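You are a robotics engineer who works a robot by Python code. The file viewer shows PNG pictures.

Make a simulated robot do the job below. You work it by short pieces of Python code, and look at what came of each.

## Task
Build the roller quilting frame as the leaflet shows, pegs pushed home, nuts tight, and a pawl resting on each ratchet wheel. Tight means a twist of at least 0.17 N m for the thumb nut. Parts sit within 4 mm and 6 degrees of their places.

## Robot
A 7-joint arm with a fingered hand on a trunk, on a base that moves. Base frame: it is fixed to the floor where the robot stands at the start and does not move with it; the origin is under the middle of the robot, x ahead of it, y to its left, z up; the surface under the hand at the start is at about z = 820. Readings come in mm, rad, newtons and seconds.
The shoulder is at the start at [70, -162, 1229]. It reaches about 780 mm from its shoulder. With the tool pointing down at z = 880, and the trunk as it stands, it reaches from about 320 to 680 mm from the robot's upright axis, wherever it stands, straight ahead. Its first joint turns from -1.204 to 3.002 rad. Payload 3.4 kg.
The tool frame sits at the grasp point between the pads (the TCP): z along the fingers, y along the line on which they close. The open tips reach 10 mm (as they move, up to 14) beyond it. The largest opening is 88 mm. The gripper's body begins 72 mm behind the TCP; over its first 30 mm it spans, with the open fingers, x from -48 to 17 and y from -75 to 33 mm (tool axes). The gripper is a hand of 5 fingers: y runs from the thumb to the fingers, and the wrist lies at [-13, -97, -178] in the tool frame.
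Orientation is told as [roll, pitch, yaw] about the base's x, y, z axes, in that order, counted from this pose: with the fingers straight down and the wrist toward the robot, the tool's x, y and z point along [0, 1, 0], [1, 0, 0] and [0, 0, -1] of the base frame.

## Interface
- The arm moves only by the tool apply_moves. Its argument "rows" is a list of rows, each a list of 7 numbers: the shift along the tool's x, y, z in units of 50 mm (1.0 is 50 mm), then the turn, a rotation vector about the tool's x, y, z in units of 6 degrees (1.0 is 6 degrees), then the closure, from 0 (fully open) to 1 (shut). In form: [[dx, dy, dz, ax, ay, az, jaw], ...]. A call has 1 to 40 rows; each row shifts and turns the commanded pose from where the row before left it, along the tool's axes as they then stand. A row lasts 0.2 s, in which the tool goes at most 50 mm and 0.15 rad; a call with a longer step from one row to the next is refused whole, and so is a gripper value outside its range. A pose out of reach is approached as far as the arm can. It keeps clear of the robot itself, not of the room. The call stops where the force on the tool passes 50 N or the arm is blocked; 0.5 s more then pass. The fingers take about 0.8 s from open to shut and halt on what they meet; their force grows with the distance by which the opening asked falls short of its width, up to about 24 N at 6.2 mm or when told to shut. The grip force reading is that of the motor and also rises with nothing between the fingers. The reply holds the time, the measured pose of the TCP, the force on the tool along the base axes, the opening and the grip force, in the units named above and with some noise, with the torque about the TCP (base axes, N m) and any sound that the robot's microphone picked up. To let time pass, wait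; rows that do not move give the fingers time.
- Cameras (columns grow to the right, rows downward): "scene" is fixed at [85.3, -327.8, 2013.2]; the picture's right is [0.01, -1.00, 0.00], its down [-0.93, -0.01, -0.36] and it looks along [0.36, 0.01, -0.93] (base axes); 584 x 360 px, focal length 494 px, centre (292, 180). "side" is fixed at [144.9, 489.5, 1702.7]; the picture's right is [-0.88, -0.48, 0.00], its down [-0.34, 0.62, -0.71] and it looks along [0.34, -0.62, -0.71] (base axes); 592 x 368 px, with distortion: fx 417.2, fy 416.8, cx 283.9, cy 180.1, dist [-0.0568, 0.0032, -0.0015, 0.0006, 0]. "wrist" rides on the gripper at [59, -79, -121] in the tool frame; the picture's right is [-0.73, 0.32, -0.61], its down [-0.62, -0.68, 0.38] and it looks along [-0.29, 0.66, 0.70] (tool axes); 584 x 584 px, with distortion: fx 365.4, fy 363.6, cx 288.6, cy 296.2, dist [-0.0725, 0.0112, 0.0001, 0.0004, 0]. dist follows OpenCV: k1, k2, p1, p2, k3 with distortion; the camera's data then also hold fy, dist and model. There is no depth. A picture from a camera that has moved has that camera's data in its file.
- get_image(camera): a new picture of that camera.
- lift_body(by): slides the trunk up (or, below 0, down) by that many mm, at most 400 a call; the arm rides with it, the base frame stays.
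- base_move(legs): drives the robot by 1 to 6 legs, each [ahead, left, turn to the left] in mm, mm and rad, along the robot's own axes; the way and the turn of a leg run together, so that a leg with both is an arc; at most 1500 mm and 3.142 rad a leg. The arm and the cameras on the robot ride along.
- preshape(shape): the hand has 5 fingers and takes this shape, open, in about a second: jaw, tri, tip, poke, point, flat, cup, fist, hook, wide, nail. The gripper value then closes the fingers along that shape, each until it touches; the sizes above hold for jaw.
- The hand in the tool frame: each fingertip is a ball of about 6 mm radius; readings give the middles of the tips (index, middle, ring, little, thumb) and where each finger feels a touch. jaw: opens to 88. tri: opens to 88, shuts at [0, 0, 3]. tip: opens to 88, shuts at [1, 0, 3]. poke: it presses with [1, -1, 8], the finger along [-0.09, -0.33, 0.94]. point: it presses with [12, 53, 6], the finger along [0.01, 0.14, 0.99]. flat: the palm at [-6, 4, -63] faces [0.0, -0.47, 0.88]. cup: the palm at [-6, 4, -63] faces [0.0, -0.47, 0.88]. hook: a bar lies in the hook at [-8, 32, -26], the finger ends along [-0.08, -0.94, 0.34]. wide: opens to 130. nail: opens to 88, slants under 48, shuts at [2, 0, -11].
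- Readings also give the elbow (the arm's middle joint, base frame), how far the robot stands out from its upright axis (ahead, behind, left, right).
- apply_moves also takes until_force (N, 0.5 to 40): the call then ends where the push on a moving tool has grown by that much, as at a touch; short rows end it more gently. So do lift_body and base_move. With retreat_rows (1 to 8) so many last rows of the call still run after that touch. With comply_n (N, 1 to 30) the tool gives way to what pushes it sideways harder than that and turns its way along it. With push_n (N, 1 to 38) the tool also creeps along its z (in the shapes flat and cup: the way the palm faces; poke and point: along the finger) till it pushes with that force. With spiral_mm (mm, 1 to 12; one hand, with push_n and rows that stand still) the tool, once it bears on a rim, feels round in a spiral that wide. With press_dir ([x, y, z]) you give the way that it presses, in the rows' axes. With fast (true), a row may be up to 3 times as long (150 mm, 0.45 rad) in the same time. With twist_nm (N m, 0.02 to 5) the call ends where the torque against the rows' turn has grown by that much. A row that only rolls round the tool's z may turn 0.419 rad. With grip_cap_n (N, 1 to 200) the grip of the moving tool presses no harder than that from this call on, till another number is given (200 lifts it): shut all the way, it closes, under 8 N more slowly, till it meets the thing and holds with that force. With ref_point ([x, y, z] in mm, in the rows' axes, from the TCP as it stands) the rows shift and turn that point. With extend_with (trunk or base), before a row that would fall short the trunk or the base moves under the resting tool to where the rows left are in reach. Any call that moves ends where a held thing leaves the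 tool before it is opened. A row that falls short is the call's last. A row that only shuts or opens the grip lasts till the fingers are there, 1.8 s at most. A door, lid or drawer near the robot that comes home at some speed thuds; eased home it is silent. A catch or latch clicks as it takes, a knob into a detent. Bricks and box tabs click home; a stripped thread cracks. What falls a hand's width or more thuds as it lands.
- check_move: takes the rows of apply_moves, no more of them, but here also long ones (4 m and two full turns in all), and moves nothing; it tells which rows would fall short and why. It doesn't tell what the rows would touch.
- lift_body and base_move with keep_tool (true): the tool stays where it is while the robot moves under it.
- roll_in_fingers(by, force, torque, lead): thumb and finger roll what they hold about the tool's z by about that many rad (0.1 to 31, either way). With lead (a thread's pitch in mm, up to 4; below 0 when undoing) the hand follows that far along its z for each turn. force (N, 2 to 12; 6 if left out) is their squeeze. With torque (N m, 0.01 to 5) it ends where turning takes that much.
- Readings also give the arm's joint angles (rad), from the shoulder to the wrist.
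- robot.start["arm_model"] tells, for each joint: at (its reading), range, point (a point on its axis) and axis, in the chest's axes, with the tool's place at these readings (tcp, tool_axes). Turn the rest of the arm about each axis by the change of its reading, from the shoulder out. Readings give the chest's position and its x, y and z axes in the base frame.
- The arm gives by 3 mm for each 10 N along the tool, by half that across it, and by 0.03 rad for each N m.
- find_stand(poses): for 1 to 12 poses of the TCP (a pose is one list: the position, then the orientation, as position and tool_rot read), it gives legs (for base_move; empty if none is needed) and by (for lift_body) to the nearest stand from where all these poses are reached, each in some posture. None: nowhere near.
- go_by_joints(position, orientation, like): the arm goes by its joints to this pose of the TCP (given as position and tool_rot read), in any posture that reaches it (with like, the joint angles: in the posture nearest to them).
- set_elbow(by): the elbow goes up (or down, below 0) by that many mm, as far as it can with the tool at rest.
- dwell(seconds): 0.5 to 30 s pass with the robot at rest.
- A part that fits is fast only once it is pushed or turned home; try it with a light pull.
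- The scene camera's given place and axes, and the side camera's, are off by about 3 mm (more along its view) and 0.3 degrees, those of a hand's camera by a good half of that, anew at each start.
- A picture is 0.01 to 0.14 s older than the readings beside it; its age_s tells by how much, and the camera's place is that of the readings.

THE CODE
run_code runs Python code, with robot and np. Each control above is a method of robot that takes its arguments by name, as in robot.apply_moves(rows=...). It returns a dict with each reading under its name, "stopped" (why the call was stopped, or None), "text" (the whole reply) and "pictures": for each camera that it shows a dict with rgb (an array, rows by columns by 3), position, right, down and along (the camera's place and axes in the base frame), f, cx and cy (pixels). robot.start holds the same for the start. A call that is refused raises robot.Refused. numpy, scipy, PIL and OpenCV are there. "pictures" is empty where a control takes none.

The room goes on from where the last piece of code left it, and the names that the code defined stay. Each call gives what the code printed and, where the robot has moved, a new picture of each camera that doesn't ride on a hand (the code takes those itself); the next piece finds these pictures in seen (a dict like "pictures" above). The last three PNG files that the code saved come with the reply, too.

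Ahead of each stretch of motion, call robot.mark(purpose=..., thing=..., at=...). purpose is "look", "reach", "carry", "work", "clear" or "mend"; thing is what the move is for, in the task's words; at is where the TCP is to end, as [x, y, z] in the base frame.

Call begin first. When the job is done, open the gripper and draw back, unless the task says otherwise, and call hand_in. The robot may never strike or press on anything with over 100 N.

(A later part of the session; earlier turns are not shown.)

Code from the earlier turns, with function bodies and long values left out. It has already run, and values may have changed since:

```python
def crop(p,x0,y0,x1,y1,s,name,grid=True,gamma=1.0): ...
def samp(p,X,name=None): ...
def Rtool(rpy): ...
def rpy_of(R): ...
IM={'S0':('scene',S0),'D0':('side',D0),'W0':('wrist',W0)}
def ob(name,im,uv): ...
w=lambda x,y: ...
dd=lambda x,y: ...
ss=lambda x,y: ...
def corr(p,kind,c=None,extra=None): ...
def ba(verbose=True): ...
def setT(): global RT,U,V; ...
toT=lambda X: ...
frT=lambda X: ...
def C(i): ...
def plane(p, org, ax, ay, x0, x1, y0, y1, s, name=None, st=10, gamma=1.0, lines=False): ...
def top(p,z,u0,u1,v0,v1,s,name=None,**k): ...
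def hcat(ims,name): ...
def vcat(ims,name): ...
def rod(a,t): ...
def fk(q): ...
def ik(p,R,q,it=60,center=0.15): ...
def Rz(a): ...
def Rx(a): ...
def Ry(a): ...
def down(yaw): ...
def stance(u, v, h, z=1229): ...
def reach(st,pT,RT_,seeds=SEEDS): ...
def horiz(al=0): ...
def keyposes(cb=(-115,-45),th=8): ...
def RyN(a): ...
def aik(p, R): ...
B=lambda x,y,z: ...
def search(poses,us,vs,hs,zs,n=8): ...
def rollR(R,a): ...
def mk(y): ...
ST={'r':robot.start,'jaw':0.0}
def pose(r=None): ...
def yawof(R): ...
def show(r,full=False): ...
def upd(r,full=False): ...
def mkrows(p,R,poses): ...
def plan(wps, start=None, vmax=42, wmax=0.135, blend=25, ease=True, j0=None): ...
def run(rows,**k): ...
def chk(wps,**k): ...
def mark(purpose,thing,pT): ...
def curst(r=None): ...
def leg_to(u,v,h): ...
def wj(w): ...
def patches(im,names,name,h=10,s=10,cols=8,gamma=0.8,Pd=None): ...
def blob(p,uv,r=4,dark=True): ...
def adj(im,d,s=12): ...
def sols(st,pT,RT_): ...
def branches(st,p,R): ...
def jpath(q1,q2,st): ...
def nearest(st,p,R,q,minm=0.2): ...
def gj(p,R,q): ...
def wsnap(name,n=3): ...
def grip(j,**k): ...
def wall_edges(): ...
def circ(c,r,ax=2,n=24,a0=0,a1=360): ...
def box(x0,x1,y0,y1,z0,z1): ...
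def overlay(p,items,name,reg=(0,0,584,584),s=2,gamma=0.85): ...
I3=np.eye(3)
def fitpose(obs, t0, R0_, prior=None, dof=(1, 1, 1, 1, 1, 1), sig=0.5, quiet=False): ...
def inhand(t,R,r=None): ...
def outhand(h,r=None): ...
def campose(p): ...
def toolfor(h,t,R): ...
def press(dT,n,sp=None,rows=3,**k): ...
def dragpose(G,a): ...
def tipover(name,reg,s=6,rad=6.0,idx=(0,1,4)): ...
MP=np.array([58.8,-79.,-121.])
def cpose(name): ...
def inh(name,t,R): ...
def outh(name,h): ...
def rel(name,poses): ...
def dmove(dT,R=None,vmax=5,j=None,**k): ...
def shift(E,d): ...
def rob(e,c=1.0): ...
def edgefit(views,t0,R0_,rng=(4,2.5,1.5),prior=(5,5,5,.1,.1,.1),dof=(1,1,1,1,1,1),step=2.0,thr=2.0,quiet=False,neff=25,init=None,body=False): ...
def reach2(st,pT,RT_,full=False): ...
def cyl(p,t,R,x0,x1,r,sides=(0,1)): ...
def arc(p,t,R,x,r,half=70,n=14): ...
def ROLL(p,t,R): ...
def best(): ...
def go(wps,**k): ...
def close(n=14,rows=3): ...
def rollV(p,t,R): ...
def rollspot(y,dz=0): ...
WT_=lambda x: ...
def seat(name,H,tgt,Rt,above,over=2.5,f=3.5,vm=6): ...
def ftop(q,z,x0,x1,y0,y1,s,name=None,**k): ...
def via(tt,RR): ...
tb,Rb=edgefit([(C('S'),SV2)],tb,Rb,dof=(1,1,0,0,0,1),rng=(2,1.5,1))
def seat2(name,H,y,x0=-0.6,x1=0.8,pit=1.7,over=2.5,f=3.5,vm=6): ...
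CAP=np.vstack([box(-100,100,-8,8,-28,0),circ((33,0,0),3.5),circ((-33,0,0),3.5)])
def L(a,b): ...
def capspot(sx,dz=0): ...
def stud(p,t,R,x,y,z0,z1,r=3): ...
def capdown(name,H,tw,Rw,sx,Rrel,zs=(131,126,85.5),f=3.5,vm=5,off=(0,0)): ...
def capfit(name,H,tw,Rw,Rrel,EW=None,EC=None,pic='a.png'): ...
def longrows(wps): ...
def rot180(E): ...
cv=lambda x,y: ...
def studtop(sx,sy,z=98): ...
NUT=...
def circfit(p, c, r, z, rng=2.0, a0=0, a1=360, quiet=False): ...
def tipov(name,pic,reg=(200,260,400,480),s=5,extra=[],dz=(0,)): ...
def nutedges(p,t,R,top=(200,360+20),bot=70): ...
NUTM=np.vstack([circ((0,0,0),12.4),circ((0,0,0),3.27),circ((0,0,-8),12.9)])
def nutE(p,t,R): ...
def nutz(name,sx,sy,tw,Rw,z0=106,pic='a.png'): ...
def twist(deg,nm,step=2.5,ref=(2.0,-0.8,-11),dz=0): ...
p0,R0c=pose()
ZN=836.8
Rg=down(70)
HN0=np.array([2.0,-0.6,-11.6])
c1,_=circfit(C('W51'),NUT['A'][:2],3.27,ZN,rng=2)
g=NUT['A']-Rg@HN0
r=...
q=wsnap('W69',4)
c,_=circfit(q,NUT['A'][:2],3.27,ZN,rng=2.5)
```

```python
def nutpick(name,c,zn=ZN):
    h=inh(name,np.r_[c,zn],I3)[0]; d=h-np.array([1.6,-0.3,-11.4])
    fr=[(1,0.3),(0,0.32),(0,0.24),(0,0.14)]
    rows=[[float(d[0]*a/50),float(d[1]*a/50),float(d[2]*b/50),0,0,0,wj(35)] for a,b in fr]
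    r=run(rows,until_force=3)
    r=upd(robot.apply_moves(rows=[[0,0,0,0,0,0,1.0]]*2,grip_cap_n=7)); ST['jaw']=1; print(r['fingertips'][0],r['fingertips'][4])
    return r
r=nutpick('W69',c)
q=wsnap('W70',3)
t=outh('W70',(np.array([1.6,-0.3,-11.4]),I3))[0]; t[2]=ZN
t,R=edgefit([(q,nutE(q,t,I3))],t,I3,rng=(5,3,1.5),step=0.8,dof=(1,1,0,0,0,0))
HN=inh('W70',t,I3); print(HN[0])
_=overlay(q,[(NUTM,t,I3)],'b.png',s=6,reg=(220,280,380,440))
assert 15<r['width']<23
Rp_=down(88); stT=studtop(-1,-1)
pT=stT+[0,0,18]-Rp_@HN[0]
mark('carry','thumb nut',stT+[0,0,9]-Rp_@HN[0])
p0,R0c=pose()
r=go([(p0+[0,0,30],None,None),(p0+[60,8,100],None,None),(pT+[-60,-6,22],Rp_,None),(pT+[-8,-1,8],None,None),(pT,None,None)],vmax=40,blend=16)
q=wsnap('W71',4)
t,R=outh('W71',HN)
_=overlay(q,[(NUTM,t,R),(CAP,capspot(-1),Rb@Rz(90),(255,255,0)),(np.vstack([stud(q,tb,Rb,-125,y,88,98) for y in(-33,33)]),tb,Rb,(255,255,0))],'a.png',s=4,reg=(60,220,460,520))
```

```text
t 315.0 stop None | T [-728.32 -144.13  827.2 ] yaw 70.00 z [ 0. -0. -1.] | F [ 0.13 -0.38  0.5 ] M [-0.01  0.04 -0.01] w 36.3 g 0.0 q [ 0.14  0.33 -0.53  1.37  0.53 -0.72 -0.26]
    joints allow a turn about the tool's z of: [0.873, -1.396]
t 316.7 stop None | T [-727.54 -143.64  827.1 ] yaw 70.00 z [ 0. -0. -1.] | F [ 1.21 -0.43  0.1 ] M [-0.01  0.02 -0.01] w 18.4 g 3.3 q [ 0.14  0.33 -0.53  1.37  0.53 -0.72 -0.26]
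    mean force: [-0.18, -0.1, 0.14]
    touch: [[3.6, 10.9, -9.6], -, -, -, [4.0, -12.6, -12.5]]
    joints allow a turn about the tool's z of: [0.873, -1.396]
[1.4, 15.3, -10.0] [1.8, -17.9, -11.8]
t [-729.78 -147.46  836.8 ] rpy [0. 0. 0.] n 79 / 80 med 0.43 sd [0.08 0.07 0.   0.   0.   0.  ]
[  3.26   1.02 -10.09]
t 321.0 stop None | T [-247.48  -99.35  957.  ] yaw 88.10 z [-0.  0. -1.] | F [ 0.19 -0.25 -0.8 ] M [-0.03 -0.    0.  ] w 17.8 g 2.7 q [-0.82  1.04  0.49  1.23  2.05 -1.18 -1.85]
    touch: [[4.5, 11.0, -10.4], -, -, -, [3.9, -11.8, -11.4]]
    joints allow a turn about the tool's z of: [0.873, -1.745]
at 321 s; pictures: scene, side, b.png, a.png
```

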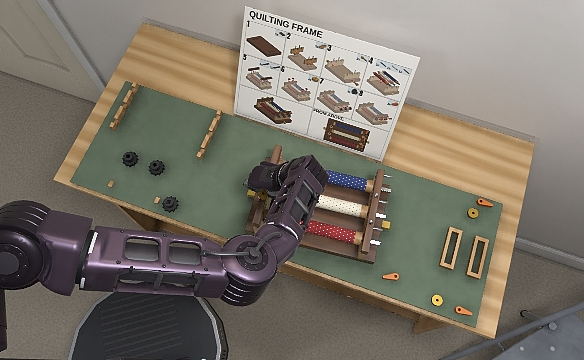

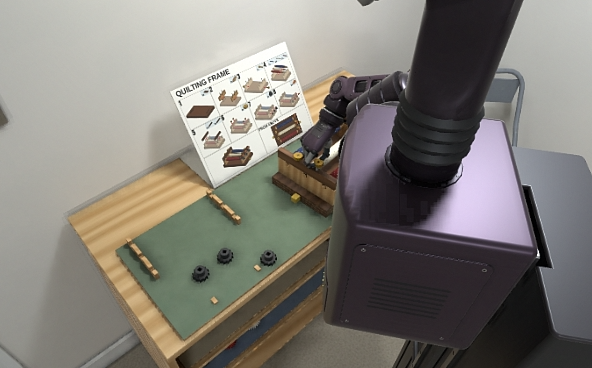

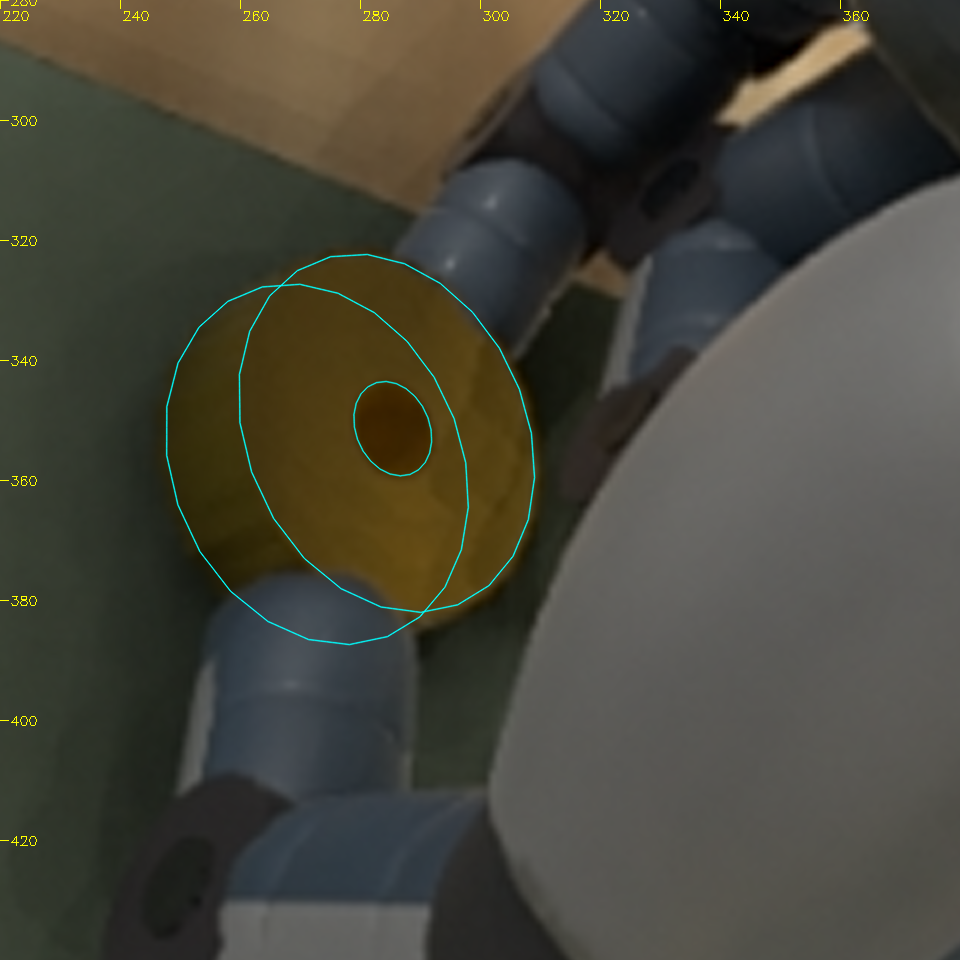

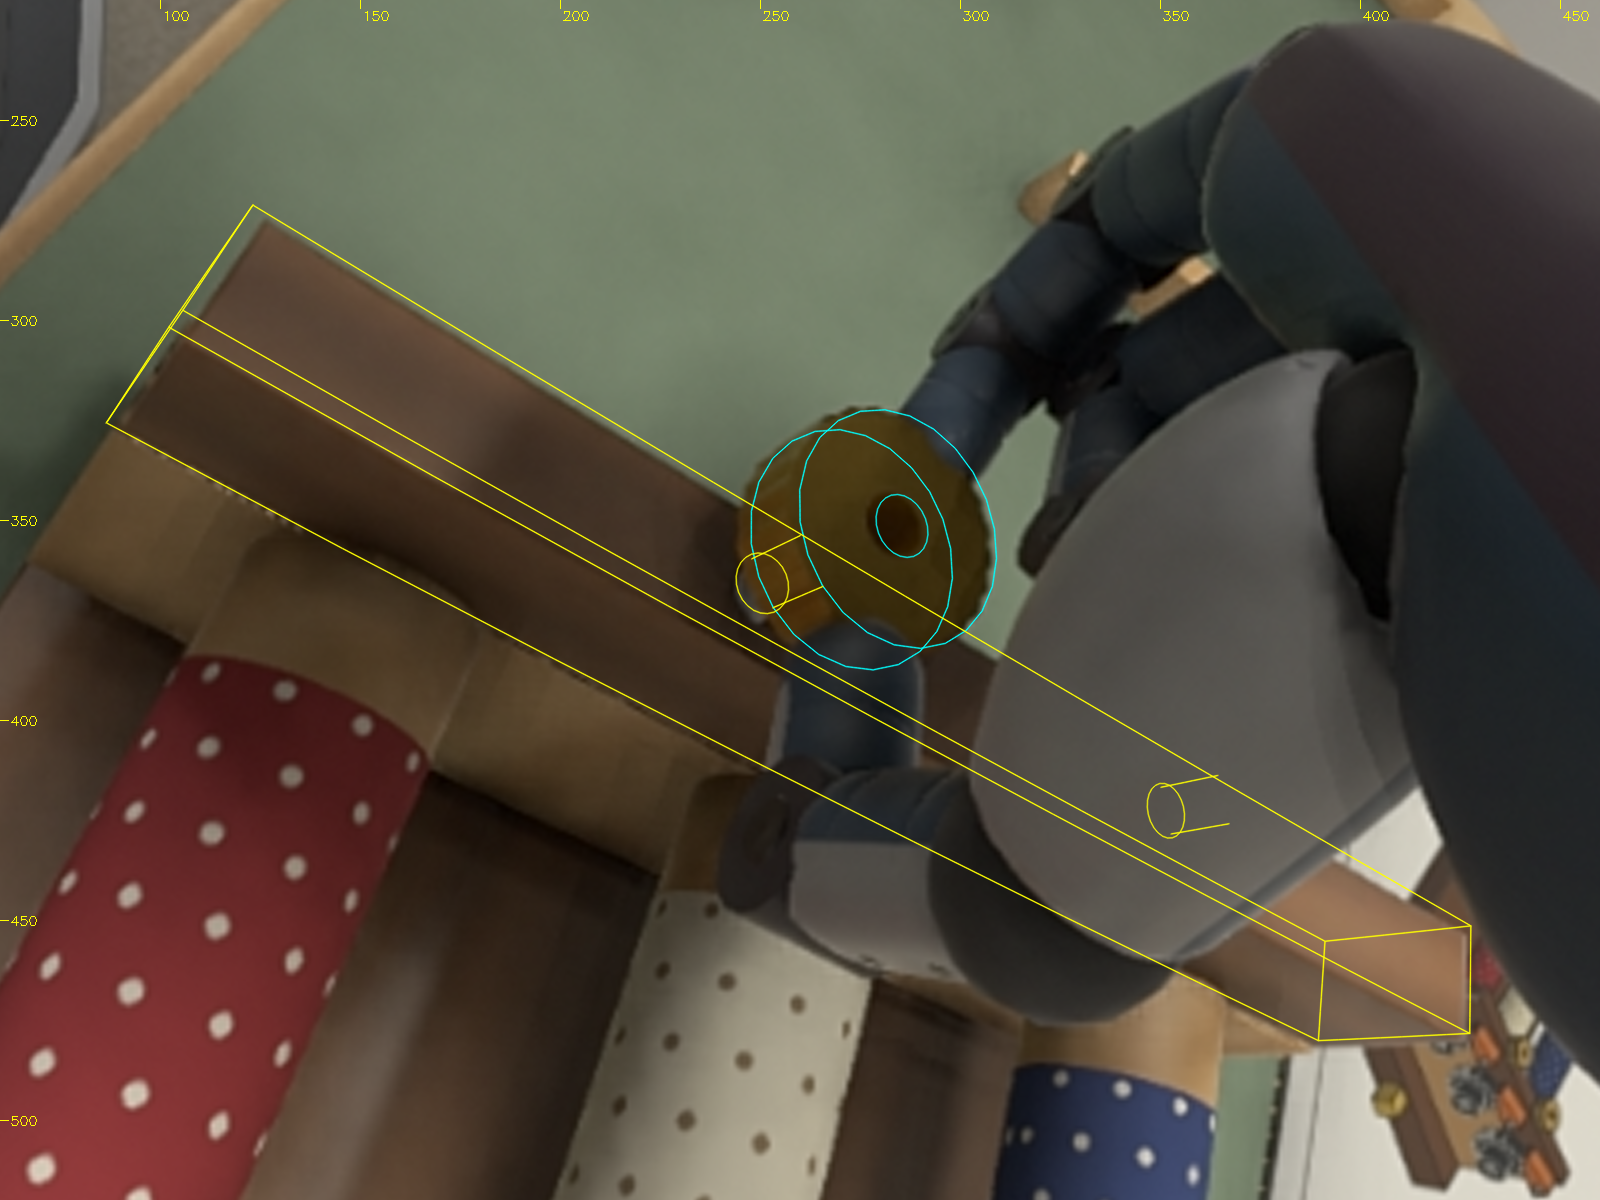

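```python
def nutfree(name,t):
    q=C(name); R=I3
    t,R=edgefit([(q,nutE(q,t,I3))],t,I3,rng=(4,2.5,1.5,1.2),step=0.6,dof=(1,1,1,1,1,0),prior=(9,9,9,.1,.1,.2),quiet=True); return t,R
def along(name,h,y=None,z=None):
    # slide an in-tool point along its line of sight to a given tool y or z
    d=h-MP; k=(y-MP[1])/d[1] if y is not None else (z-MP[2])/d[2]; return MP+k*d
for nm,h in [('W62',(2.1,-.5,-14)),('W63',(2.1,-.5,-14)),('W64',(2.1,-1.8,-13.4)),('W65',(1.7,-1.1,-4.4)),('W66',(1.5,0.1,-17.1)),('W67',(1.5,0,-13)),('W70',(3.3,1,-10)),('W71',(4,1,-10))]:
    t,R=nutfree(nm,outh(nm,(np.array(h),I3))[0]); hh=inh(nm,t,R); r_=IM[nm][1]['r']
    tc_=r_.get('touch'); print(nm,hh[0],'axis',hh[1][:,2], [x for x in (tc_ or []) if x is not None and x!='-'])
q=C('W71')
EC=np.vstack([L((-133,-98,88),(-133,-45,88)),L((-117,-98,88),(-117,-40,88)),L((-132,-100,88),(-118,-100,88)),L((-117,-100,85),(-117,-100,62)),L((-117,-100,58),(-117,-100,5)),L((-117,-98,60),(-117,-80,60)),L((-117,-50,60),(-117,-20,60)),
  L((-133,62,88),(-133,88,88)),L((-117,55,88),(-117,97,88)),L((-118,100,88),(-130,100,88)),L((-117,100,86),(-117,100,66)),L((-117,-48,0),(-117,-20,0))])
tw_,Rw_=edgefit([(q,EC)],tb,Rb,rng=(6,4,2.5,1.5),step=0.8,body=True,dof=(1,1,1,0,0,1),prior=(3,3,1.5,.1,.1,.01))
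print('stud in tool',inh('W71',tw_+Rw_@[-125,-33,98],I3)[0])
_=overlay(q,[(NUTM,t,R),(np.vstack([EC,circ((-125,-33,88),3),circ((-125,-33,88),3.75)]),tw_,Rw_,(255,255,0))],'a.png',s=4.6,reg=(60,260,450,500),gamma=0.65)
crop(q,230,305,335,415,9,'b.png',gamma=0.55);
```

```text
W62 [  2.44  -0.98 -14.68] axis [-0.01  0.01 -1.  ] [[2.6, 11.2, -10.9], [2.1, -12.3, -12.3]]
W63 [  2.04  -0.35 -13.54] axis [-0.01  0.02 -1.  ] [[1.9, 11.7, -11.4], [2.1, -11.2, -12.4]]
W64 [  2.17  -1.86 -13.36] axis [-0.01 -0.03 -1.  ] [[2.0, 9.7, -10.4], [2.2, -11.2, -10.6]]
W65 [ 2.67 -2.71 -6.67] axis [-0.02  0.01 -1.  ] []
W66 [  2.99  -2.54 -20.34] axis [-0.03  0.02 -1.  ] [[0.0, 10.0, -7.7], [1.7, -12.7, -11.8]]
W67 [  3.08  -1.89 -15.52] axis [-0.03  0.01 -1.  ] [[1.9, 10.9, -10.5], [2.4, -12.7, -12.4]]
W70 [  4.69  -1.4  -13.35] axis [-0.03  0.01 -1.  ] [[3.6, 10.9, -9.6], [4.0, -12.6, -12.5]]
W71 [  5.15  -0.97 -12.13] axis [ 0.01  0.04 -1.  ] [[4.5, 11.0, -10.4], [3.9, -11.8, -11.4]]
t [-128.72  -56.27  852.17] rpy [0.   0.   5.47] n 433 / 467 med 0.34 sd [0.14 0.15 0.27 0.   0.   0.06]
stud in tool [2.88 1.15 6.67]
at 321 s; pictures: a.png, b.png
```

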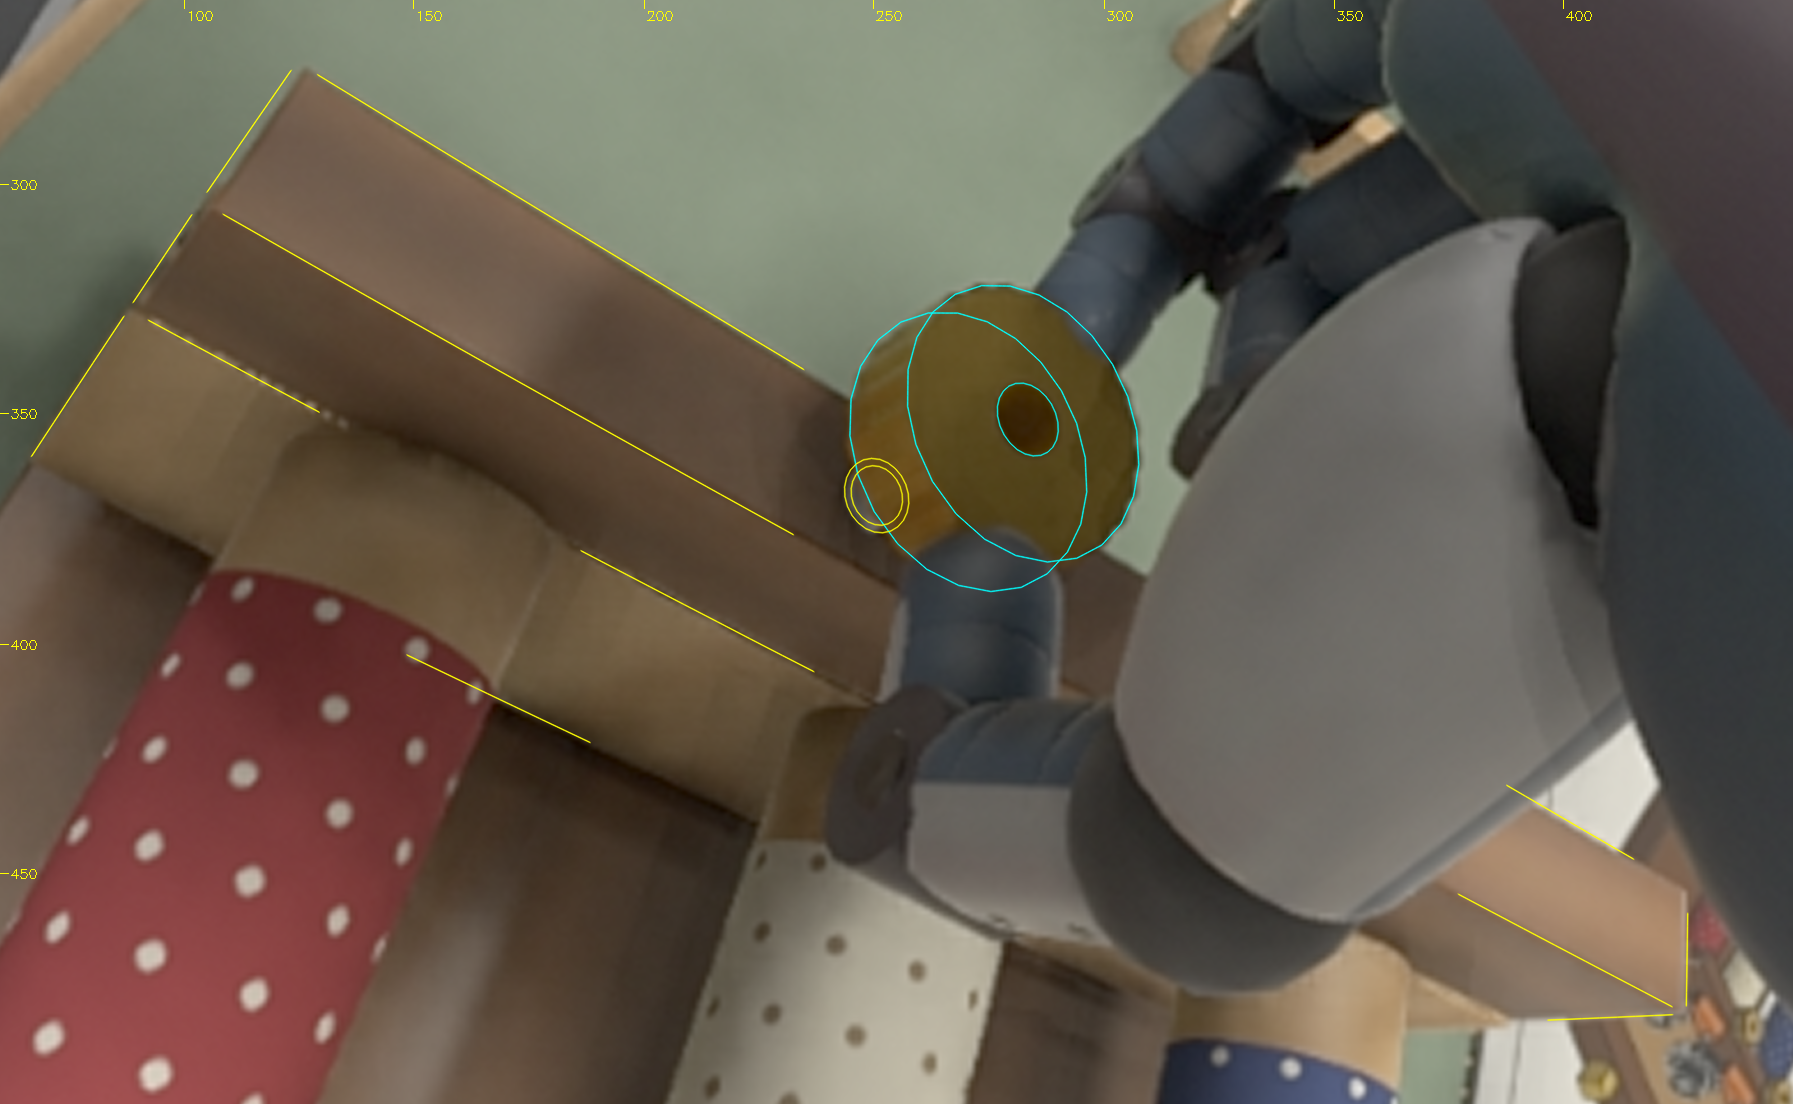

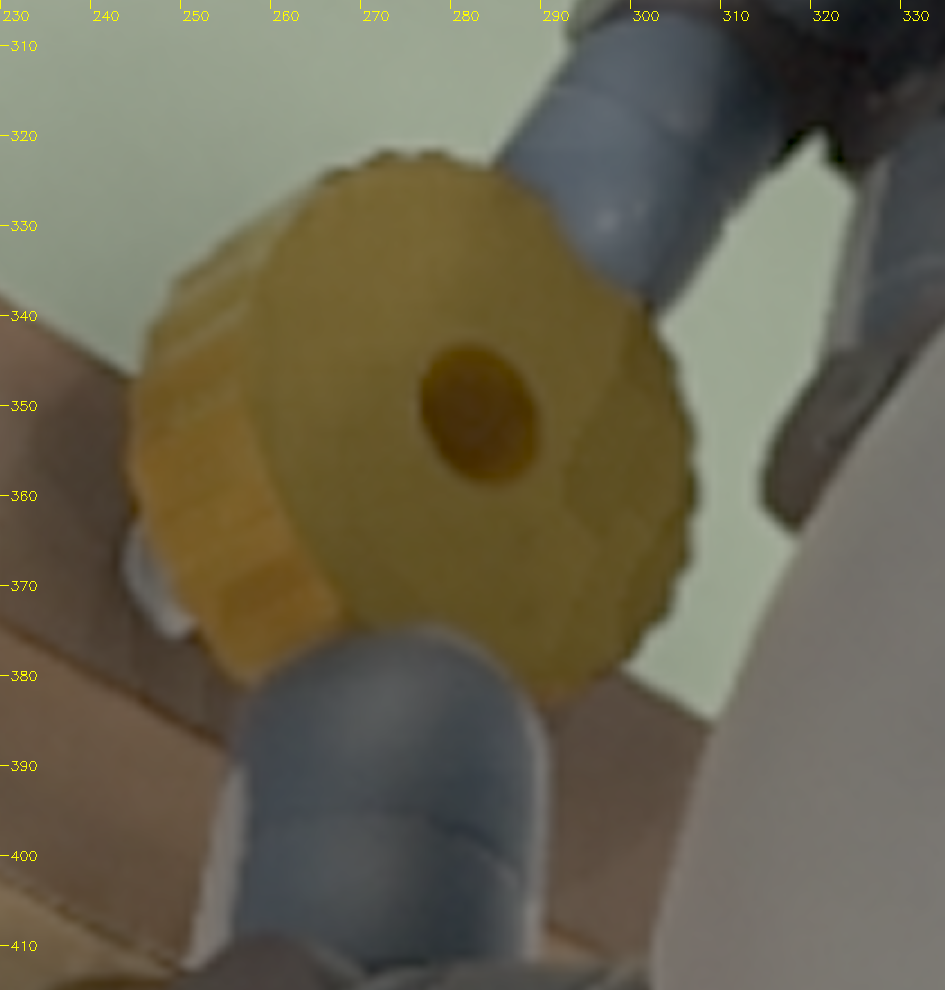

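```python
z0=pose()[0][2]
rows=[[-0.6/50,0.4/50,2.5/50,0,0,0,1.0]]+[[0,0,1.4/50,0,0,0,1.0]]*6
r=run(rows,until_force=2.5)
print('dz',z0-pose()[0][2])
def nutmeas(name,E,sx,sy,h,pic='a.png'):
    q=wsnap(name,4)
    t,R=nutfree(name,outh(name,(np.array(h),I3))[0]); hh=inh(name,t,R); h2=MP+(hh[0]-MP)*1.025
    tw_,Rw_=edgefit([(q,E)],tb,Rb,rng=(6,4,2.5,1.5),step=0.8,body=True,dof=(1,1,1,0,0,1),prior=(3,3,1.5,.1,.1,.01),quiet=True)
    s=inh(name,tw_+Rw_@[125*sx,33*sy,98],I3)[0]
    print('nut top in tool',h2,'axis',hh[1][:,2]-[-0.025,0.013,0],'stud top',s,'nut top over stud top %.1f'%(s[2]-h2[2]))
    a=overlay(q,[(NUTM,t,R),(np.vstack([E,circ((125*sx,33*sy,88),3)]),tw_,Rw_,(255,255,0))],None,s=2.4,reg=(40,200,460,520),gamma=0.65)
    hcat([a,crop(q,225,305,335,415,7,None,gamma=0.55)],pic); return h2,s
h2,s=nutmeas('W72',EC,-1,-1,(5,-1,-12))
```

```text
t 322.8 stop None | T [-249.09  -97.47  945.7 ] yaw 88.10 z [-0.  0. -1.] | F [-0.57  0.44  1.  ] M [-0.03  0.02  0.02] w 17.8 g 3.2 q [-0.76  1.03  0.44  1.18  2.04 -1.18 -1.88]
    touch: [[3.9, 10.5, -10.4], -, -, -, [3.9, -12.2, -10.4]]
    joints allow a turn about the tool's z of: [0.873, -1.745]
dz 11.299999999999955
nut top in tool [  4.22   0.43 -10.48] axis [ 0.04  0.04 -1.  ] stud top [ 4.21 -0.03 -4.32] nut top over stud top 6.2
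at 323 s; pictures: scene, side, a.png
```

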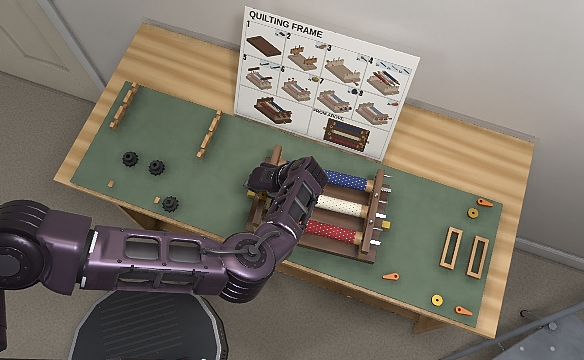

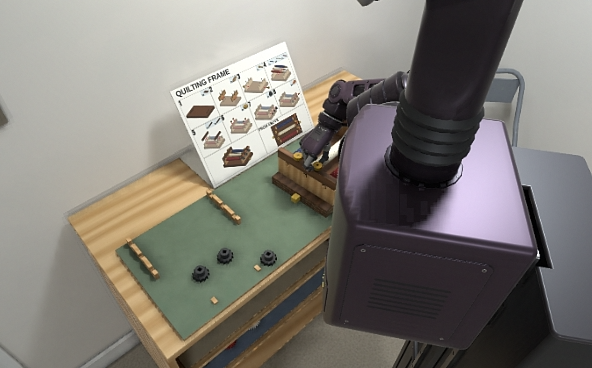

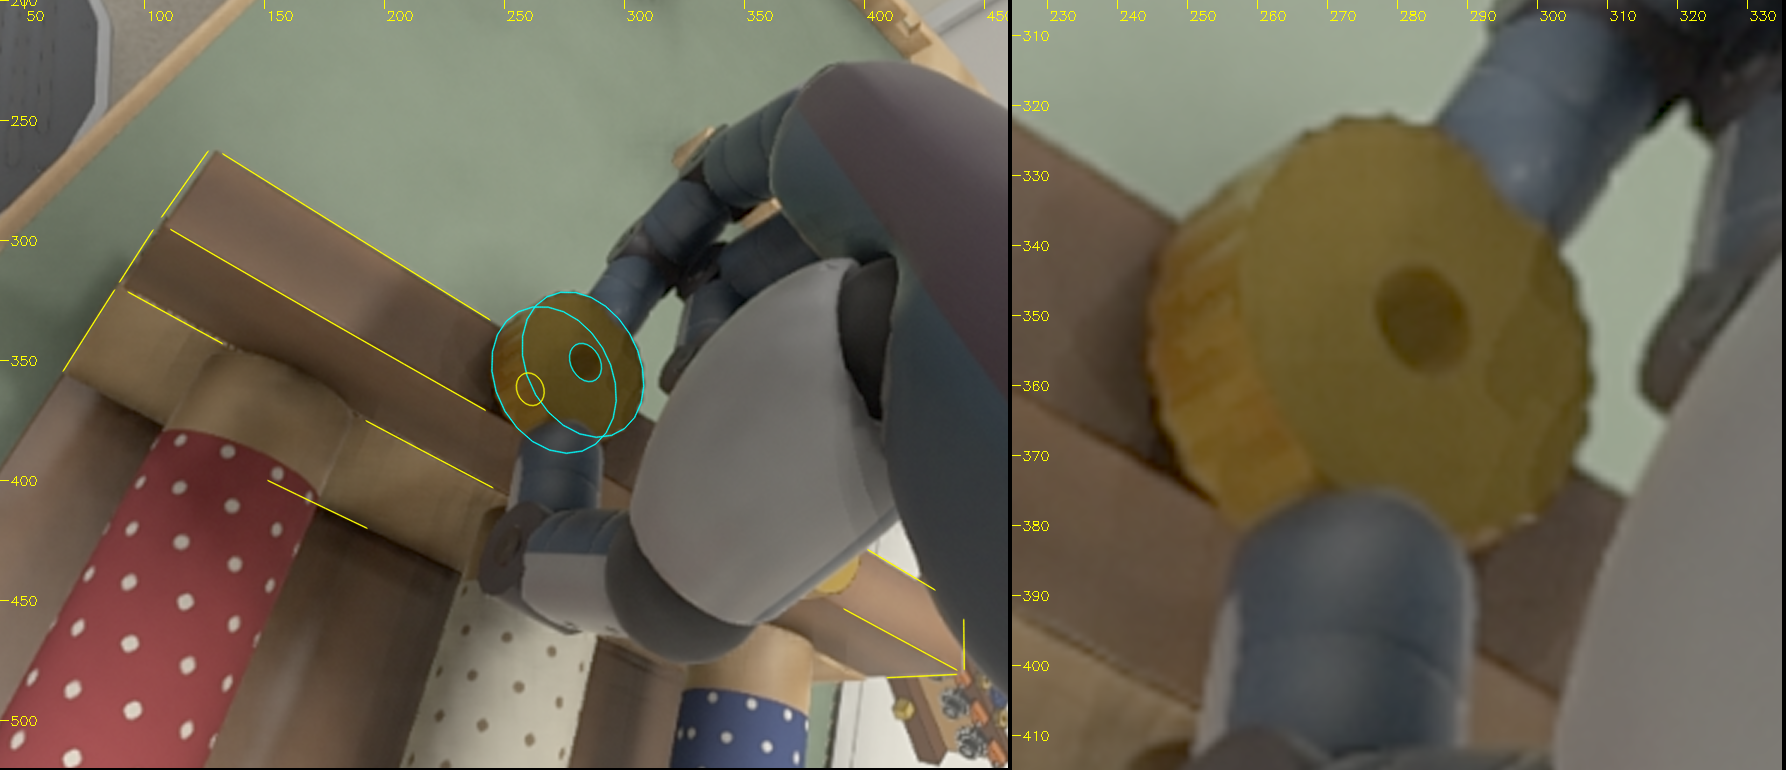

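```python
mark('work','thumb nut',pose()[0]-[0,0,6])
r=run([[0,0,0,0,0,0,wj(29)],[2.4/50,0.2/50,1.6/50,0,0,0,wj(29)]])
r=robot.roll_in_fingers(by=9.5,force=6,lead=2.5); upd(r); ST['jaw']=wj(26)
h2,s=nutmeas('W73',EC,-1,-1,(3,-1.5,-14))
```

```text
t 324.4 stop None | T [-249.28  -99.97  943.8 ] yaw 88.10 z [-0.  0. -1.] | F [-0.38  0.5   0.  ] M [-0.03 -0.02  0.02] w 29.1 g 0.1 q [-0.76  1.03  0.44  1.19  2.04 -1.17 -1.88]
    joints allow a turn about the tool's z of: [0.873, -1.745]
t 362.4 stop None | T [-249.69 -100.32  941.3 ] yaw 88.10 z [-0.  0. -1.] | F [ 0.04 -0.73  0.4 ] M [ 0.01 -0.03  0.03] w 26.5 g 0.1 q [-0.75  1.02  0.43  1.18  2.04 -1.17 -1.88]
    mean force: [0.65, 0.08, 0.05]
    fingers rolled: 9.477
    strokes: 18
nut top in tool [ 0.54  0.94 -9.92] axis [ 0.02  0.   -1.  ] stud top [ 1.65 -0.34 -9.62] nut top over stud top 0.3
at 362 s; pictures: scene, side, a.png
```

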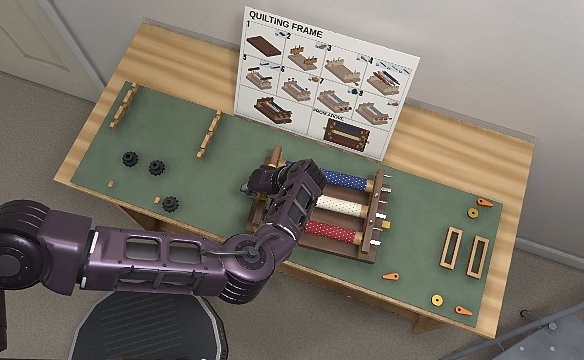

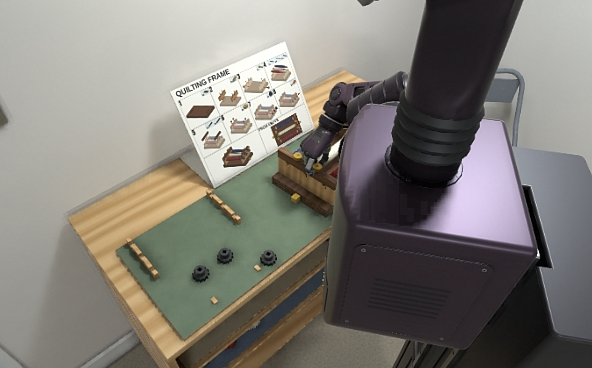

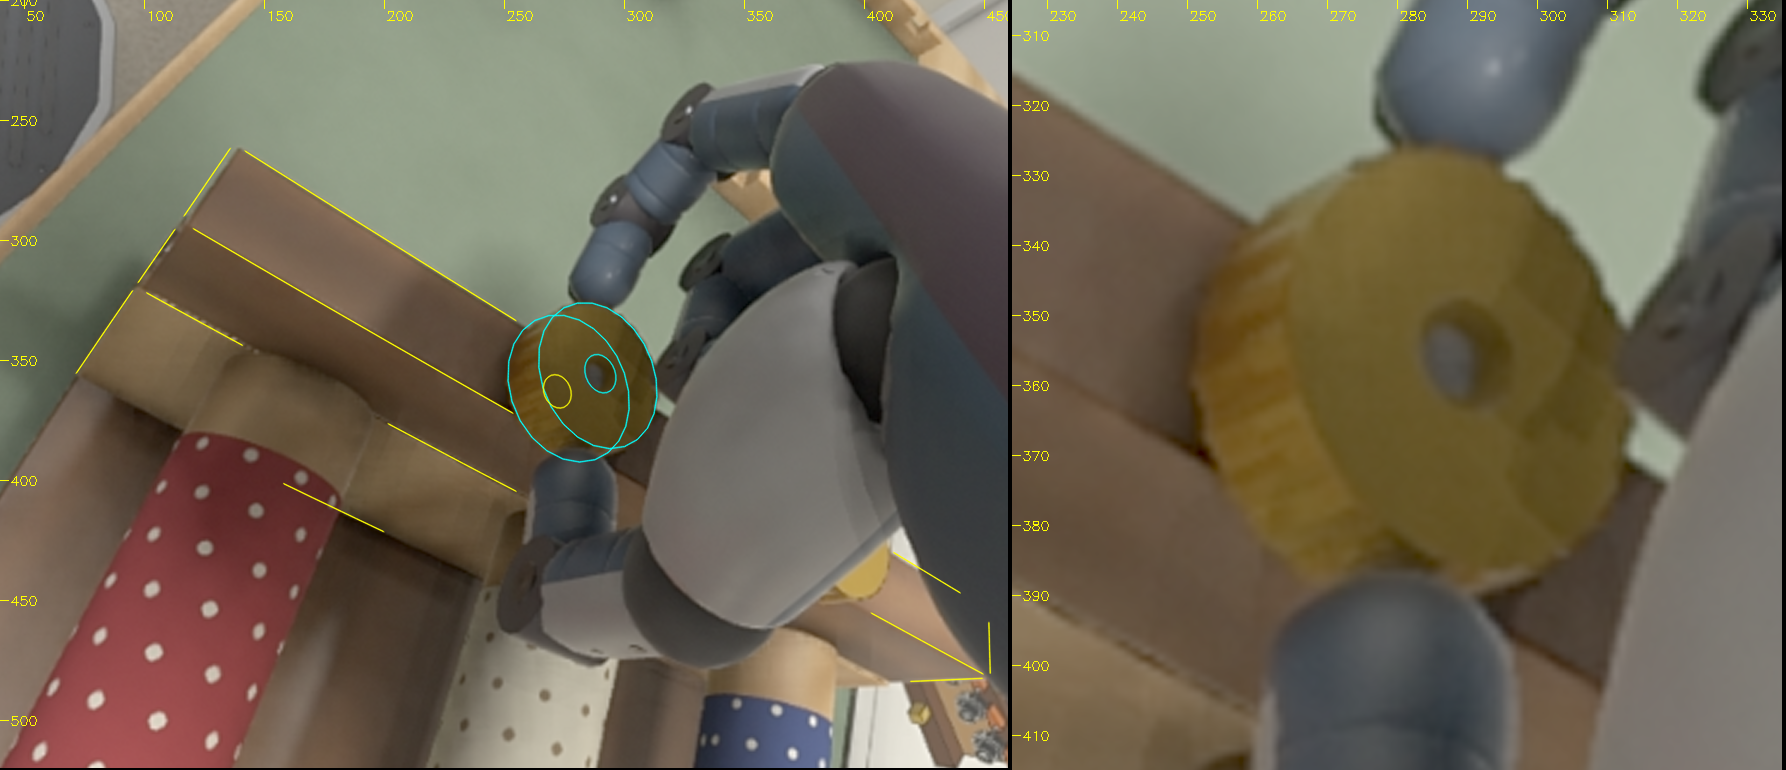

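```python
r=run([[0,0,1.2/50,0,0,0,ST['jaw']]])
r=robot.roll_in_fingers(by=3.5,force=8,lead=2.0); upd(r); ST['jaw']=wj(26)
h2,s=nutmeas('W74',EC,-1,-1,(2,-1.5,-14))
```

```text
t 362.9 stop None | T [-249.41  -99.91  938.1 ] yaw 88.10 z [-0.  0. -1.] | F [-0.79 -0.48  0.2 ] M [-0.   -0.02  0.03] w 26.8 g 0.1 q [-0.74  1.02  0.42  1.17  2.04 -1.17 -1.89]
    joints allow a turn about the tool's z of: [0.873, -1.745]
t 379.6 stop None | T [-248.51 -100.66  939.5 ] yaw 88.10 z [-0.  0. -1.] | F [0.15 0.48 0.3 ] M [0.02 0.02 0.  ] w 27.5 g 0.0 q [-0.73  1.02  0.41  1.17  2.03 -1.17 -1.89]
    mean force: [0.34, -0.04, 0.29]
    fingers rolled: 3.473
    strokes: 7
nut top in tool [  1.36  -0.28 -13.74] axis [ 0.01  0.02 -1.  ] stud top [  1.71   0.07 -11.76] nut top over stud top 2.0
at 380 s; pictures: scene, side, a.png
```

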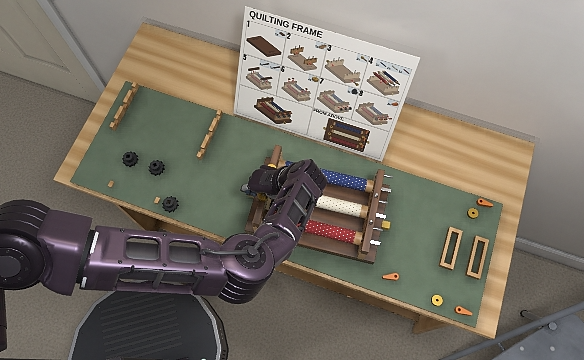

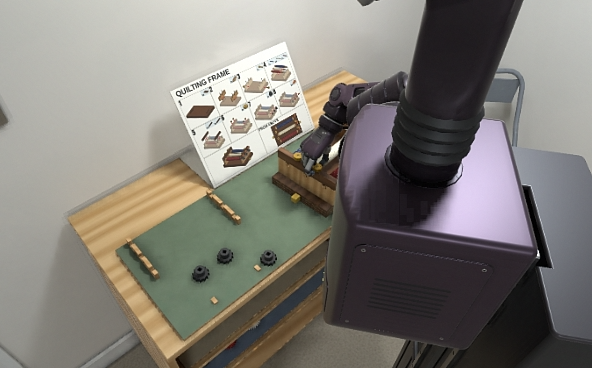

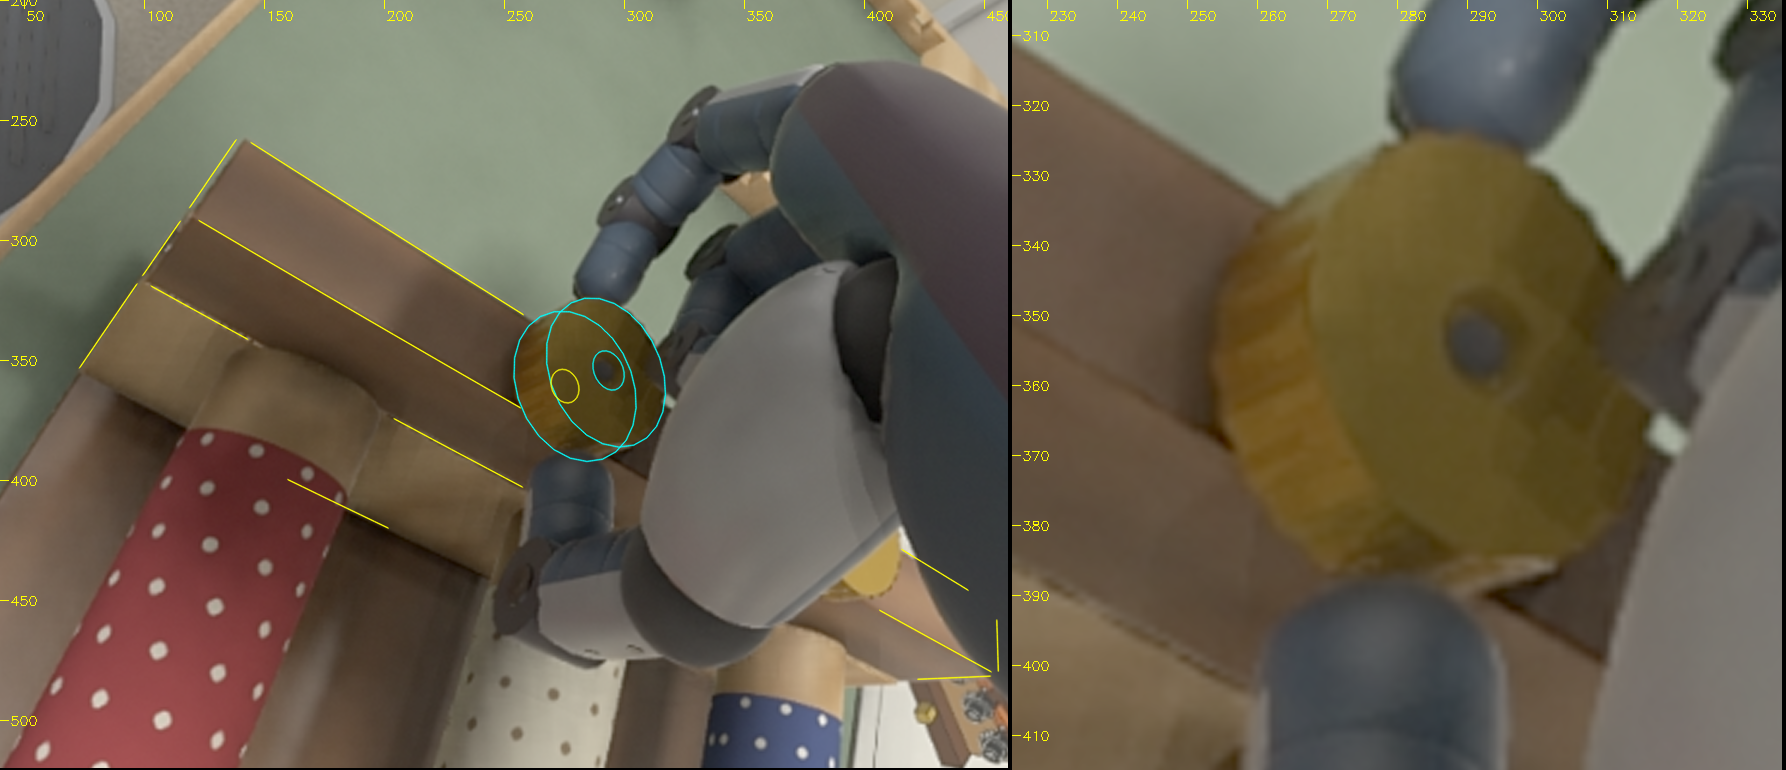

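```python
ims=[]
for nm,c in [('W65',(278,361.3)),('W66',(298.8,351)),('W68',(292,355)),('W73',(290,355.5)),('W74',(293,354))]:
    ims.append(crop(C(nm),c[0]-11,c[1]-11,c[0]+11,c[1]+11,17,None,grid=False,gamma=0.6))
    a=ims[-1].astype(float); a=(a-a.min())/(a.max()-a.min())*255; ims[-1]=a.astype(np.uint8)
hcat(ims,'a.png')
```

```text
at 380 s; pictures: a.png
```

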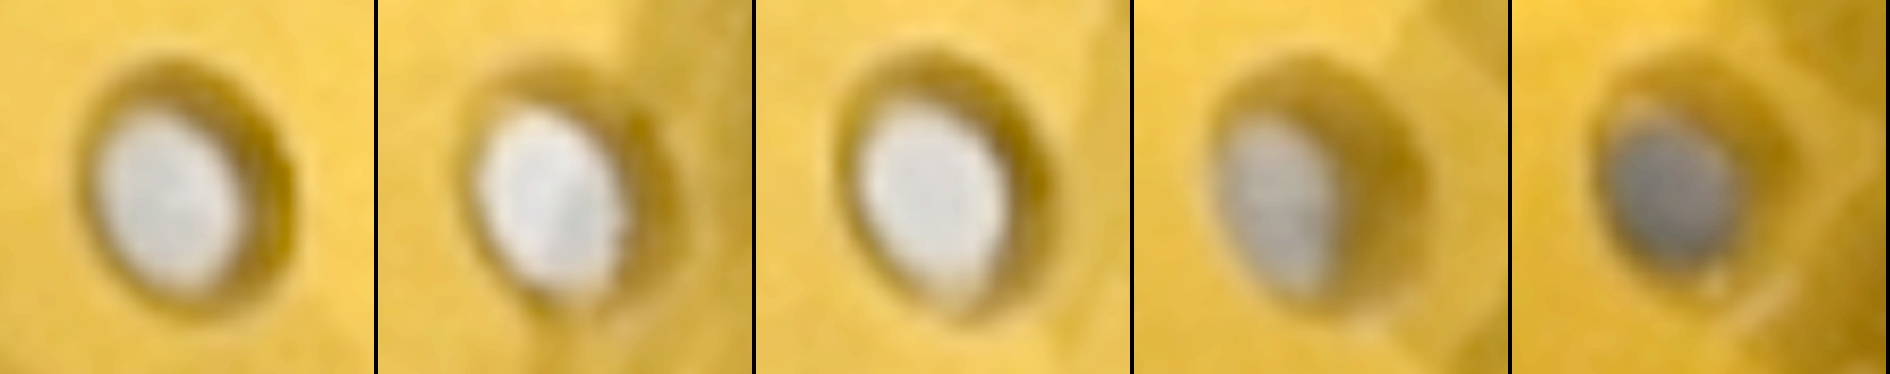

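```python
r=robot.roll_in_fingers(by=2.2,force=9,lead=1.5); upd(r); ST['jaw']=wj(26)
q=wsnap('W75',3)
r=upd(robot.apply_moves(rows=[[0,0,0,0,0,0,1.0]]*2,grip_cap_n=20)); ST['jaw']=1
r=twist(42.5,0.24,ref=(1.7,-0.3,-11))
q=wsnap('W76',3)
hcat([crop(C(n),230,305,335,415,8,None,gamma=0.6) for n in('W75','W76')],'a.png')
```

```text
t 392.7 stop None | T [-248.39 -100.72  939.2 ] yaw 88.10 z [-0.  0. -1.] | F [-0.03  0.09  0.2 ] M [ 0.01  0.01 -0.01] w 24.7 g 0.1 q [-0.73  1.02  0.41  1.17  2.03 -1.17 -1.89]
    mean force: [0.36, 0.41, 0.2]
    fingers rolled: 2.182
    strokes: 5
t 394.1 stop None | T [-248.3  -100.37  939.1 ] yaw 88.04 z [-0.  0. -1.] | F [ 0.12  0.57 -0.1 ] M [ 0.    0.02 -0.02] w 17.1 g 20.3 q [-0.73  1.02  0.41  1.17  2.03 -1.17 -1.89]
    mean force: [0.24, 0.09, 0.08]
    touch: [[3.7, 10.5, -9.8], -, -, -, [2.2, -12.0, -11.6]]
    joints allow a turn about the tool's z of: [0.873, -1.745]
t 399.0 stop None | T [-248.57 -101.42  938.3 ] yaw 45.87 z [-0.  0. -1.] | F [-0.57  2.87 -0.7 ] M [-0.05 -0.02  0.19] w 15.6 g 20.3 q [-0.96  0.82  0.62  1.5   1.81 -0.69 -1.13]
    touch: [[1.9, 11.2, -11.1], -, -, -, [2.4, -11.8, -12.0]]
    joints allow a turn about the tool's z of: [0.175, -2.443]
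turned 42.16969372162861 torque [0.0, 0.05, 0.19] [2.2, 13.4, -10.6] [2.5, -14.7, -12.4]
at 399 s; pictures: scene, side, a.png
```

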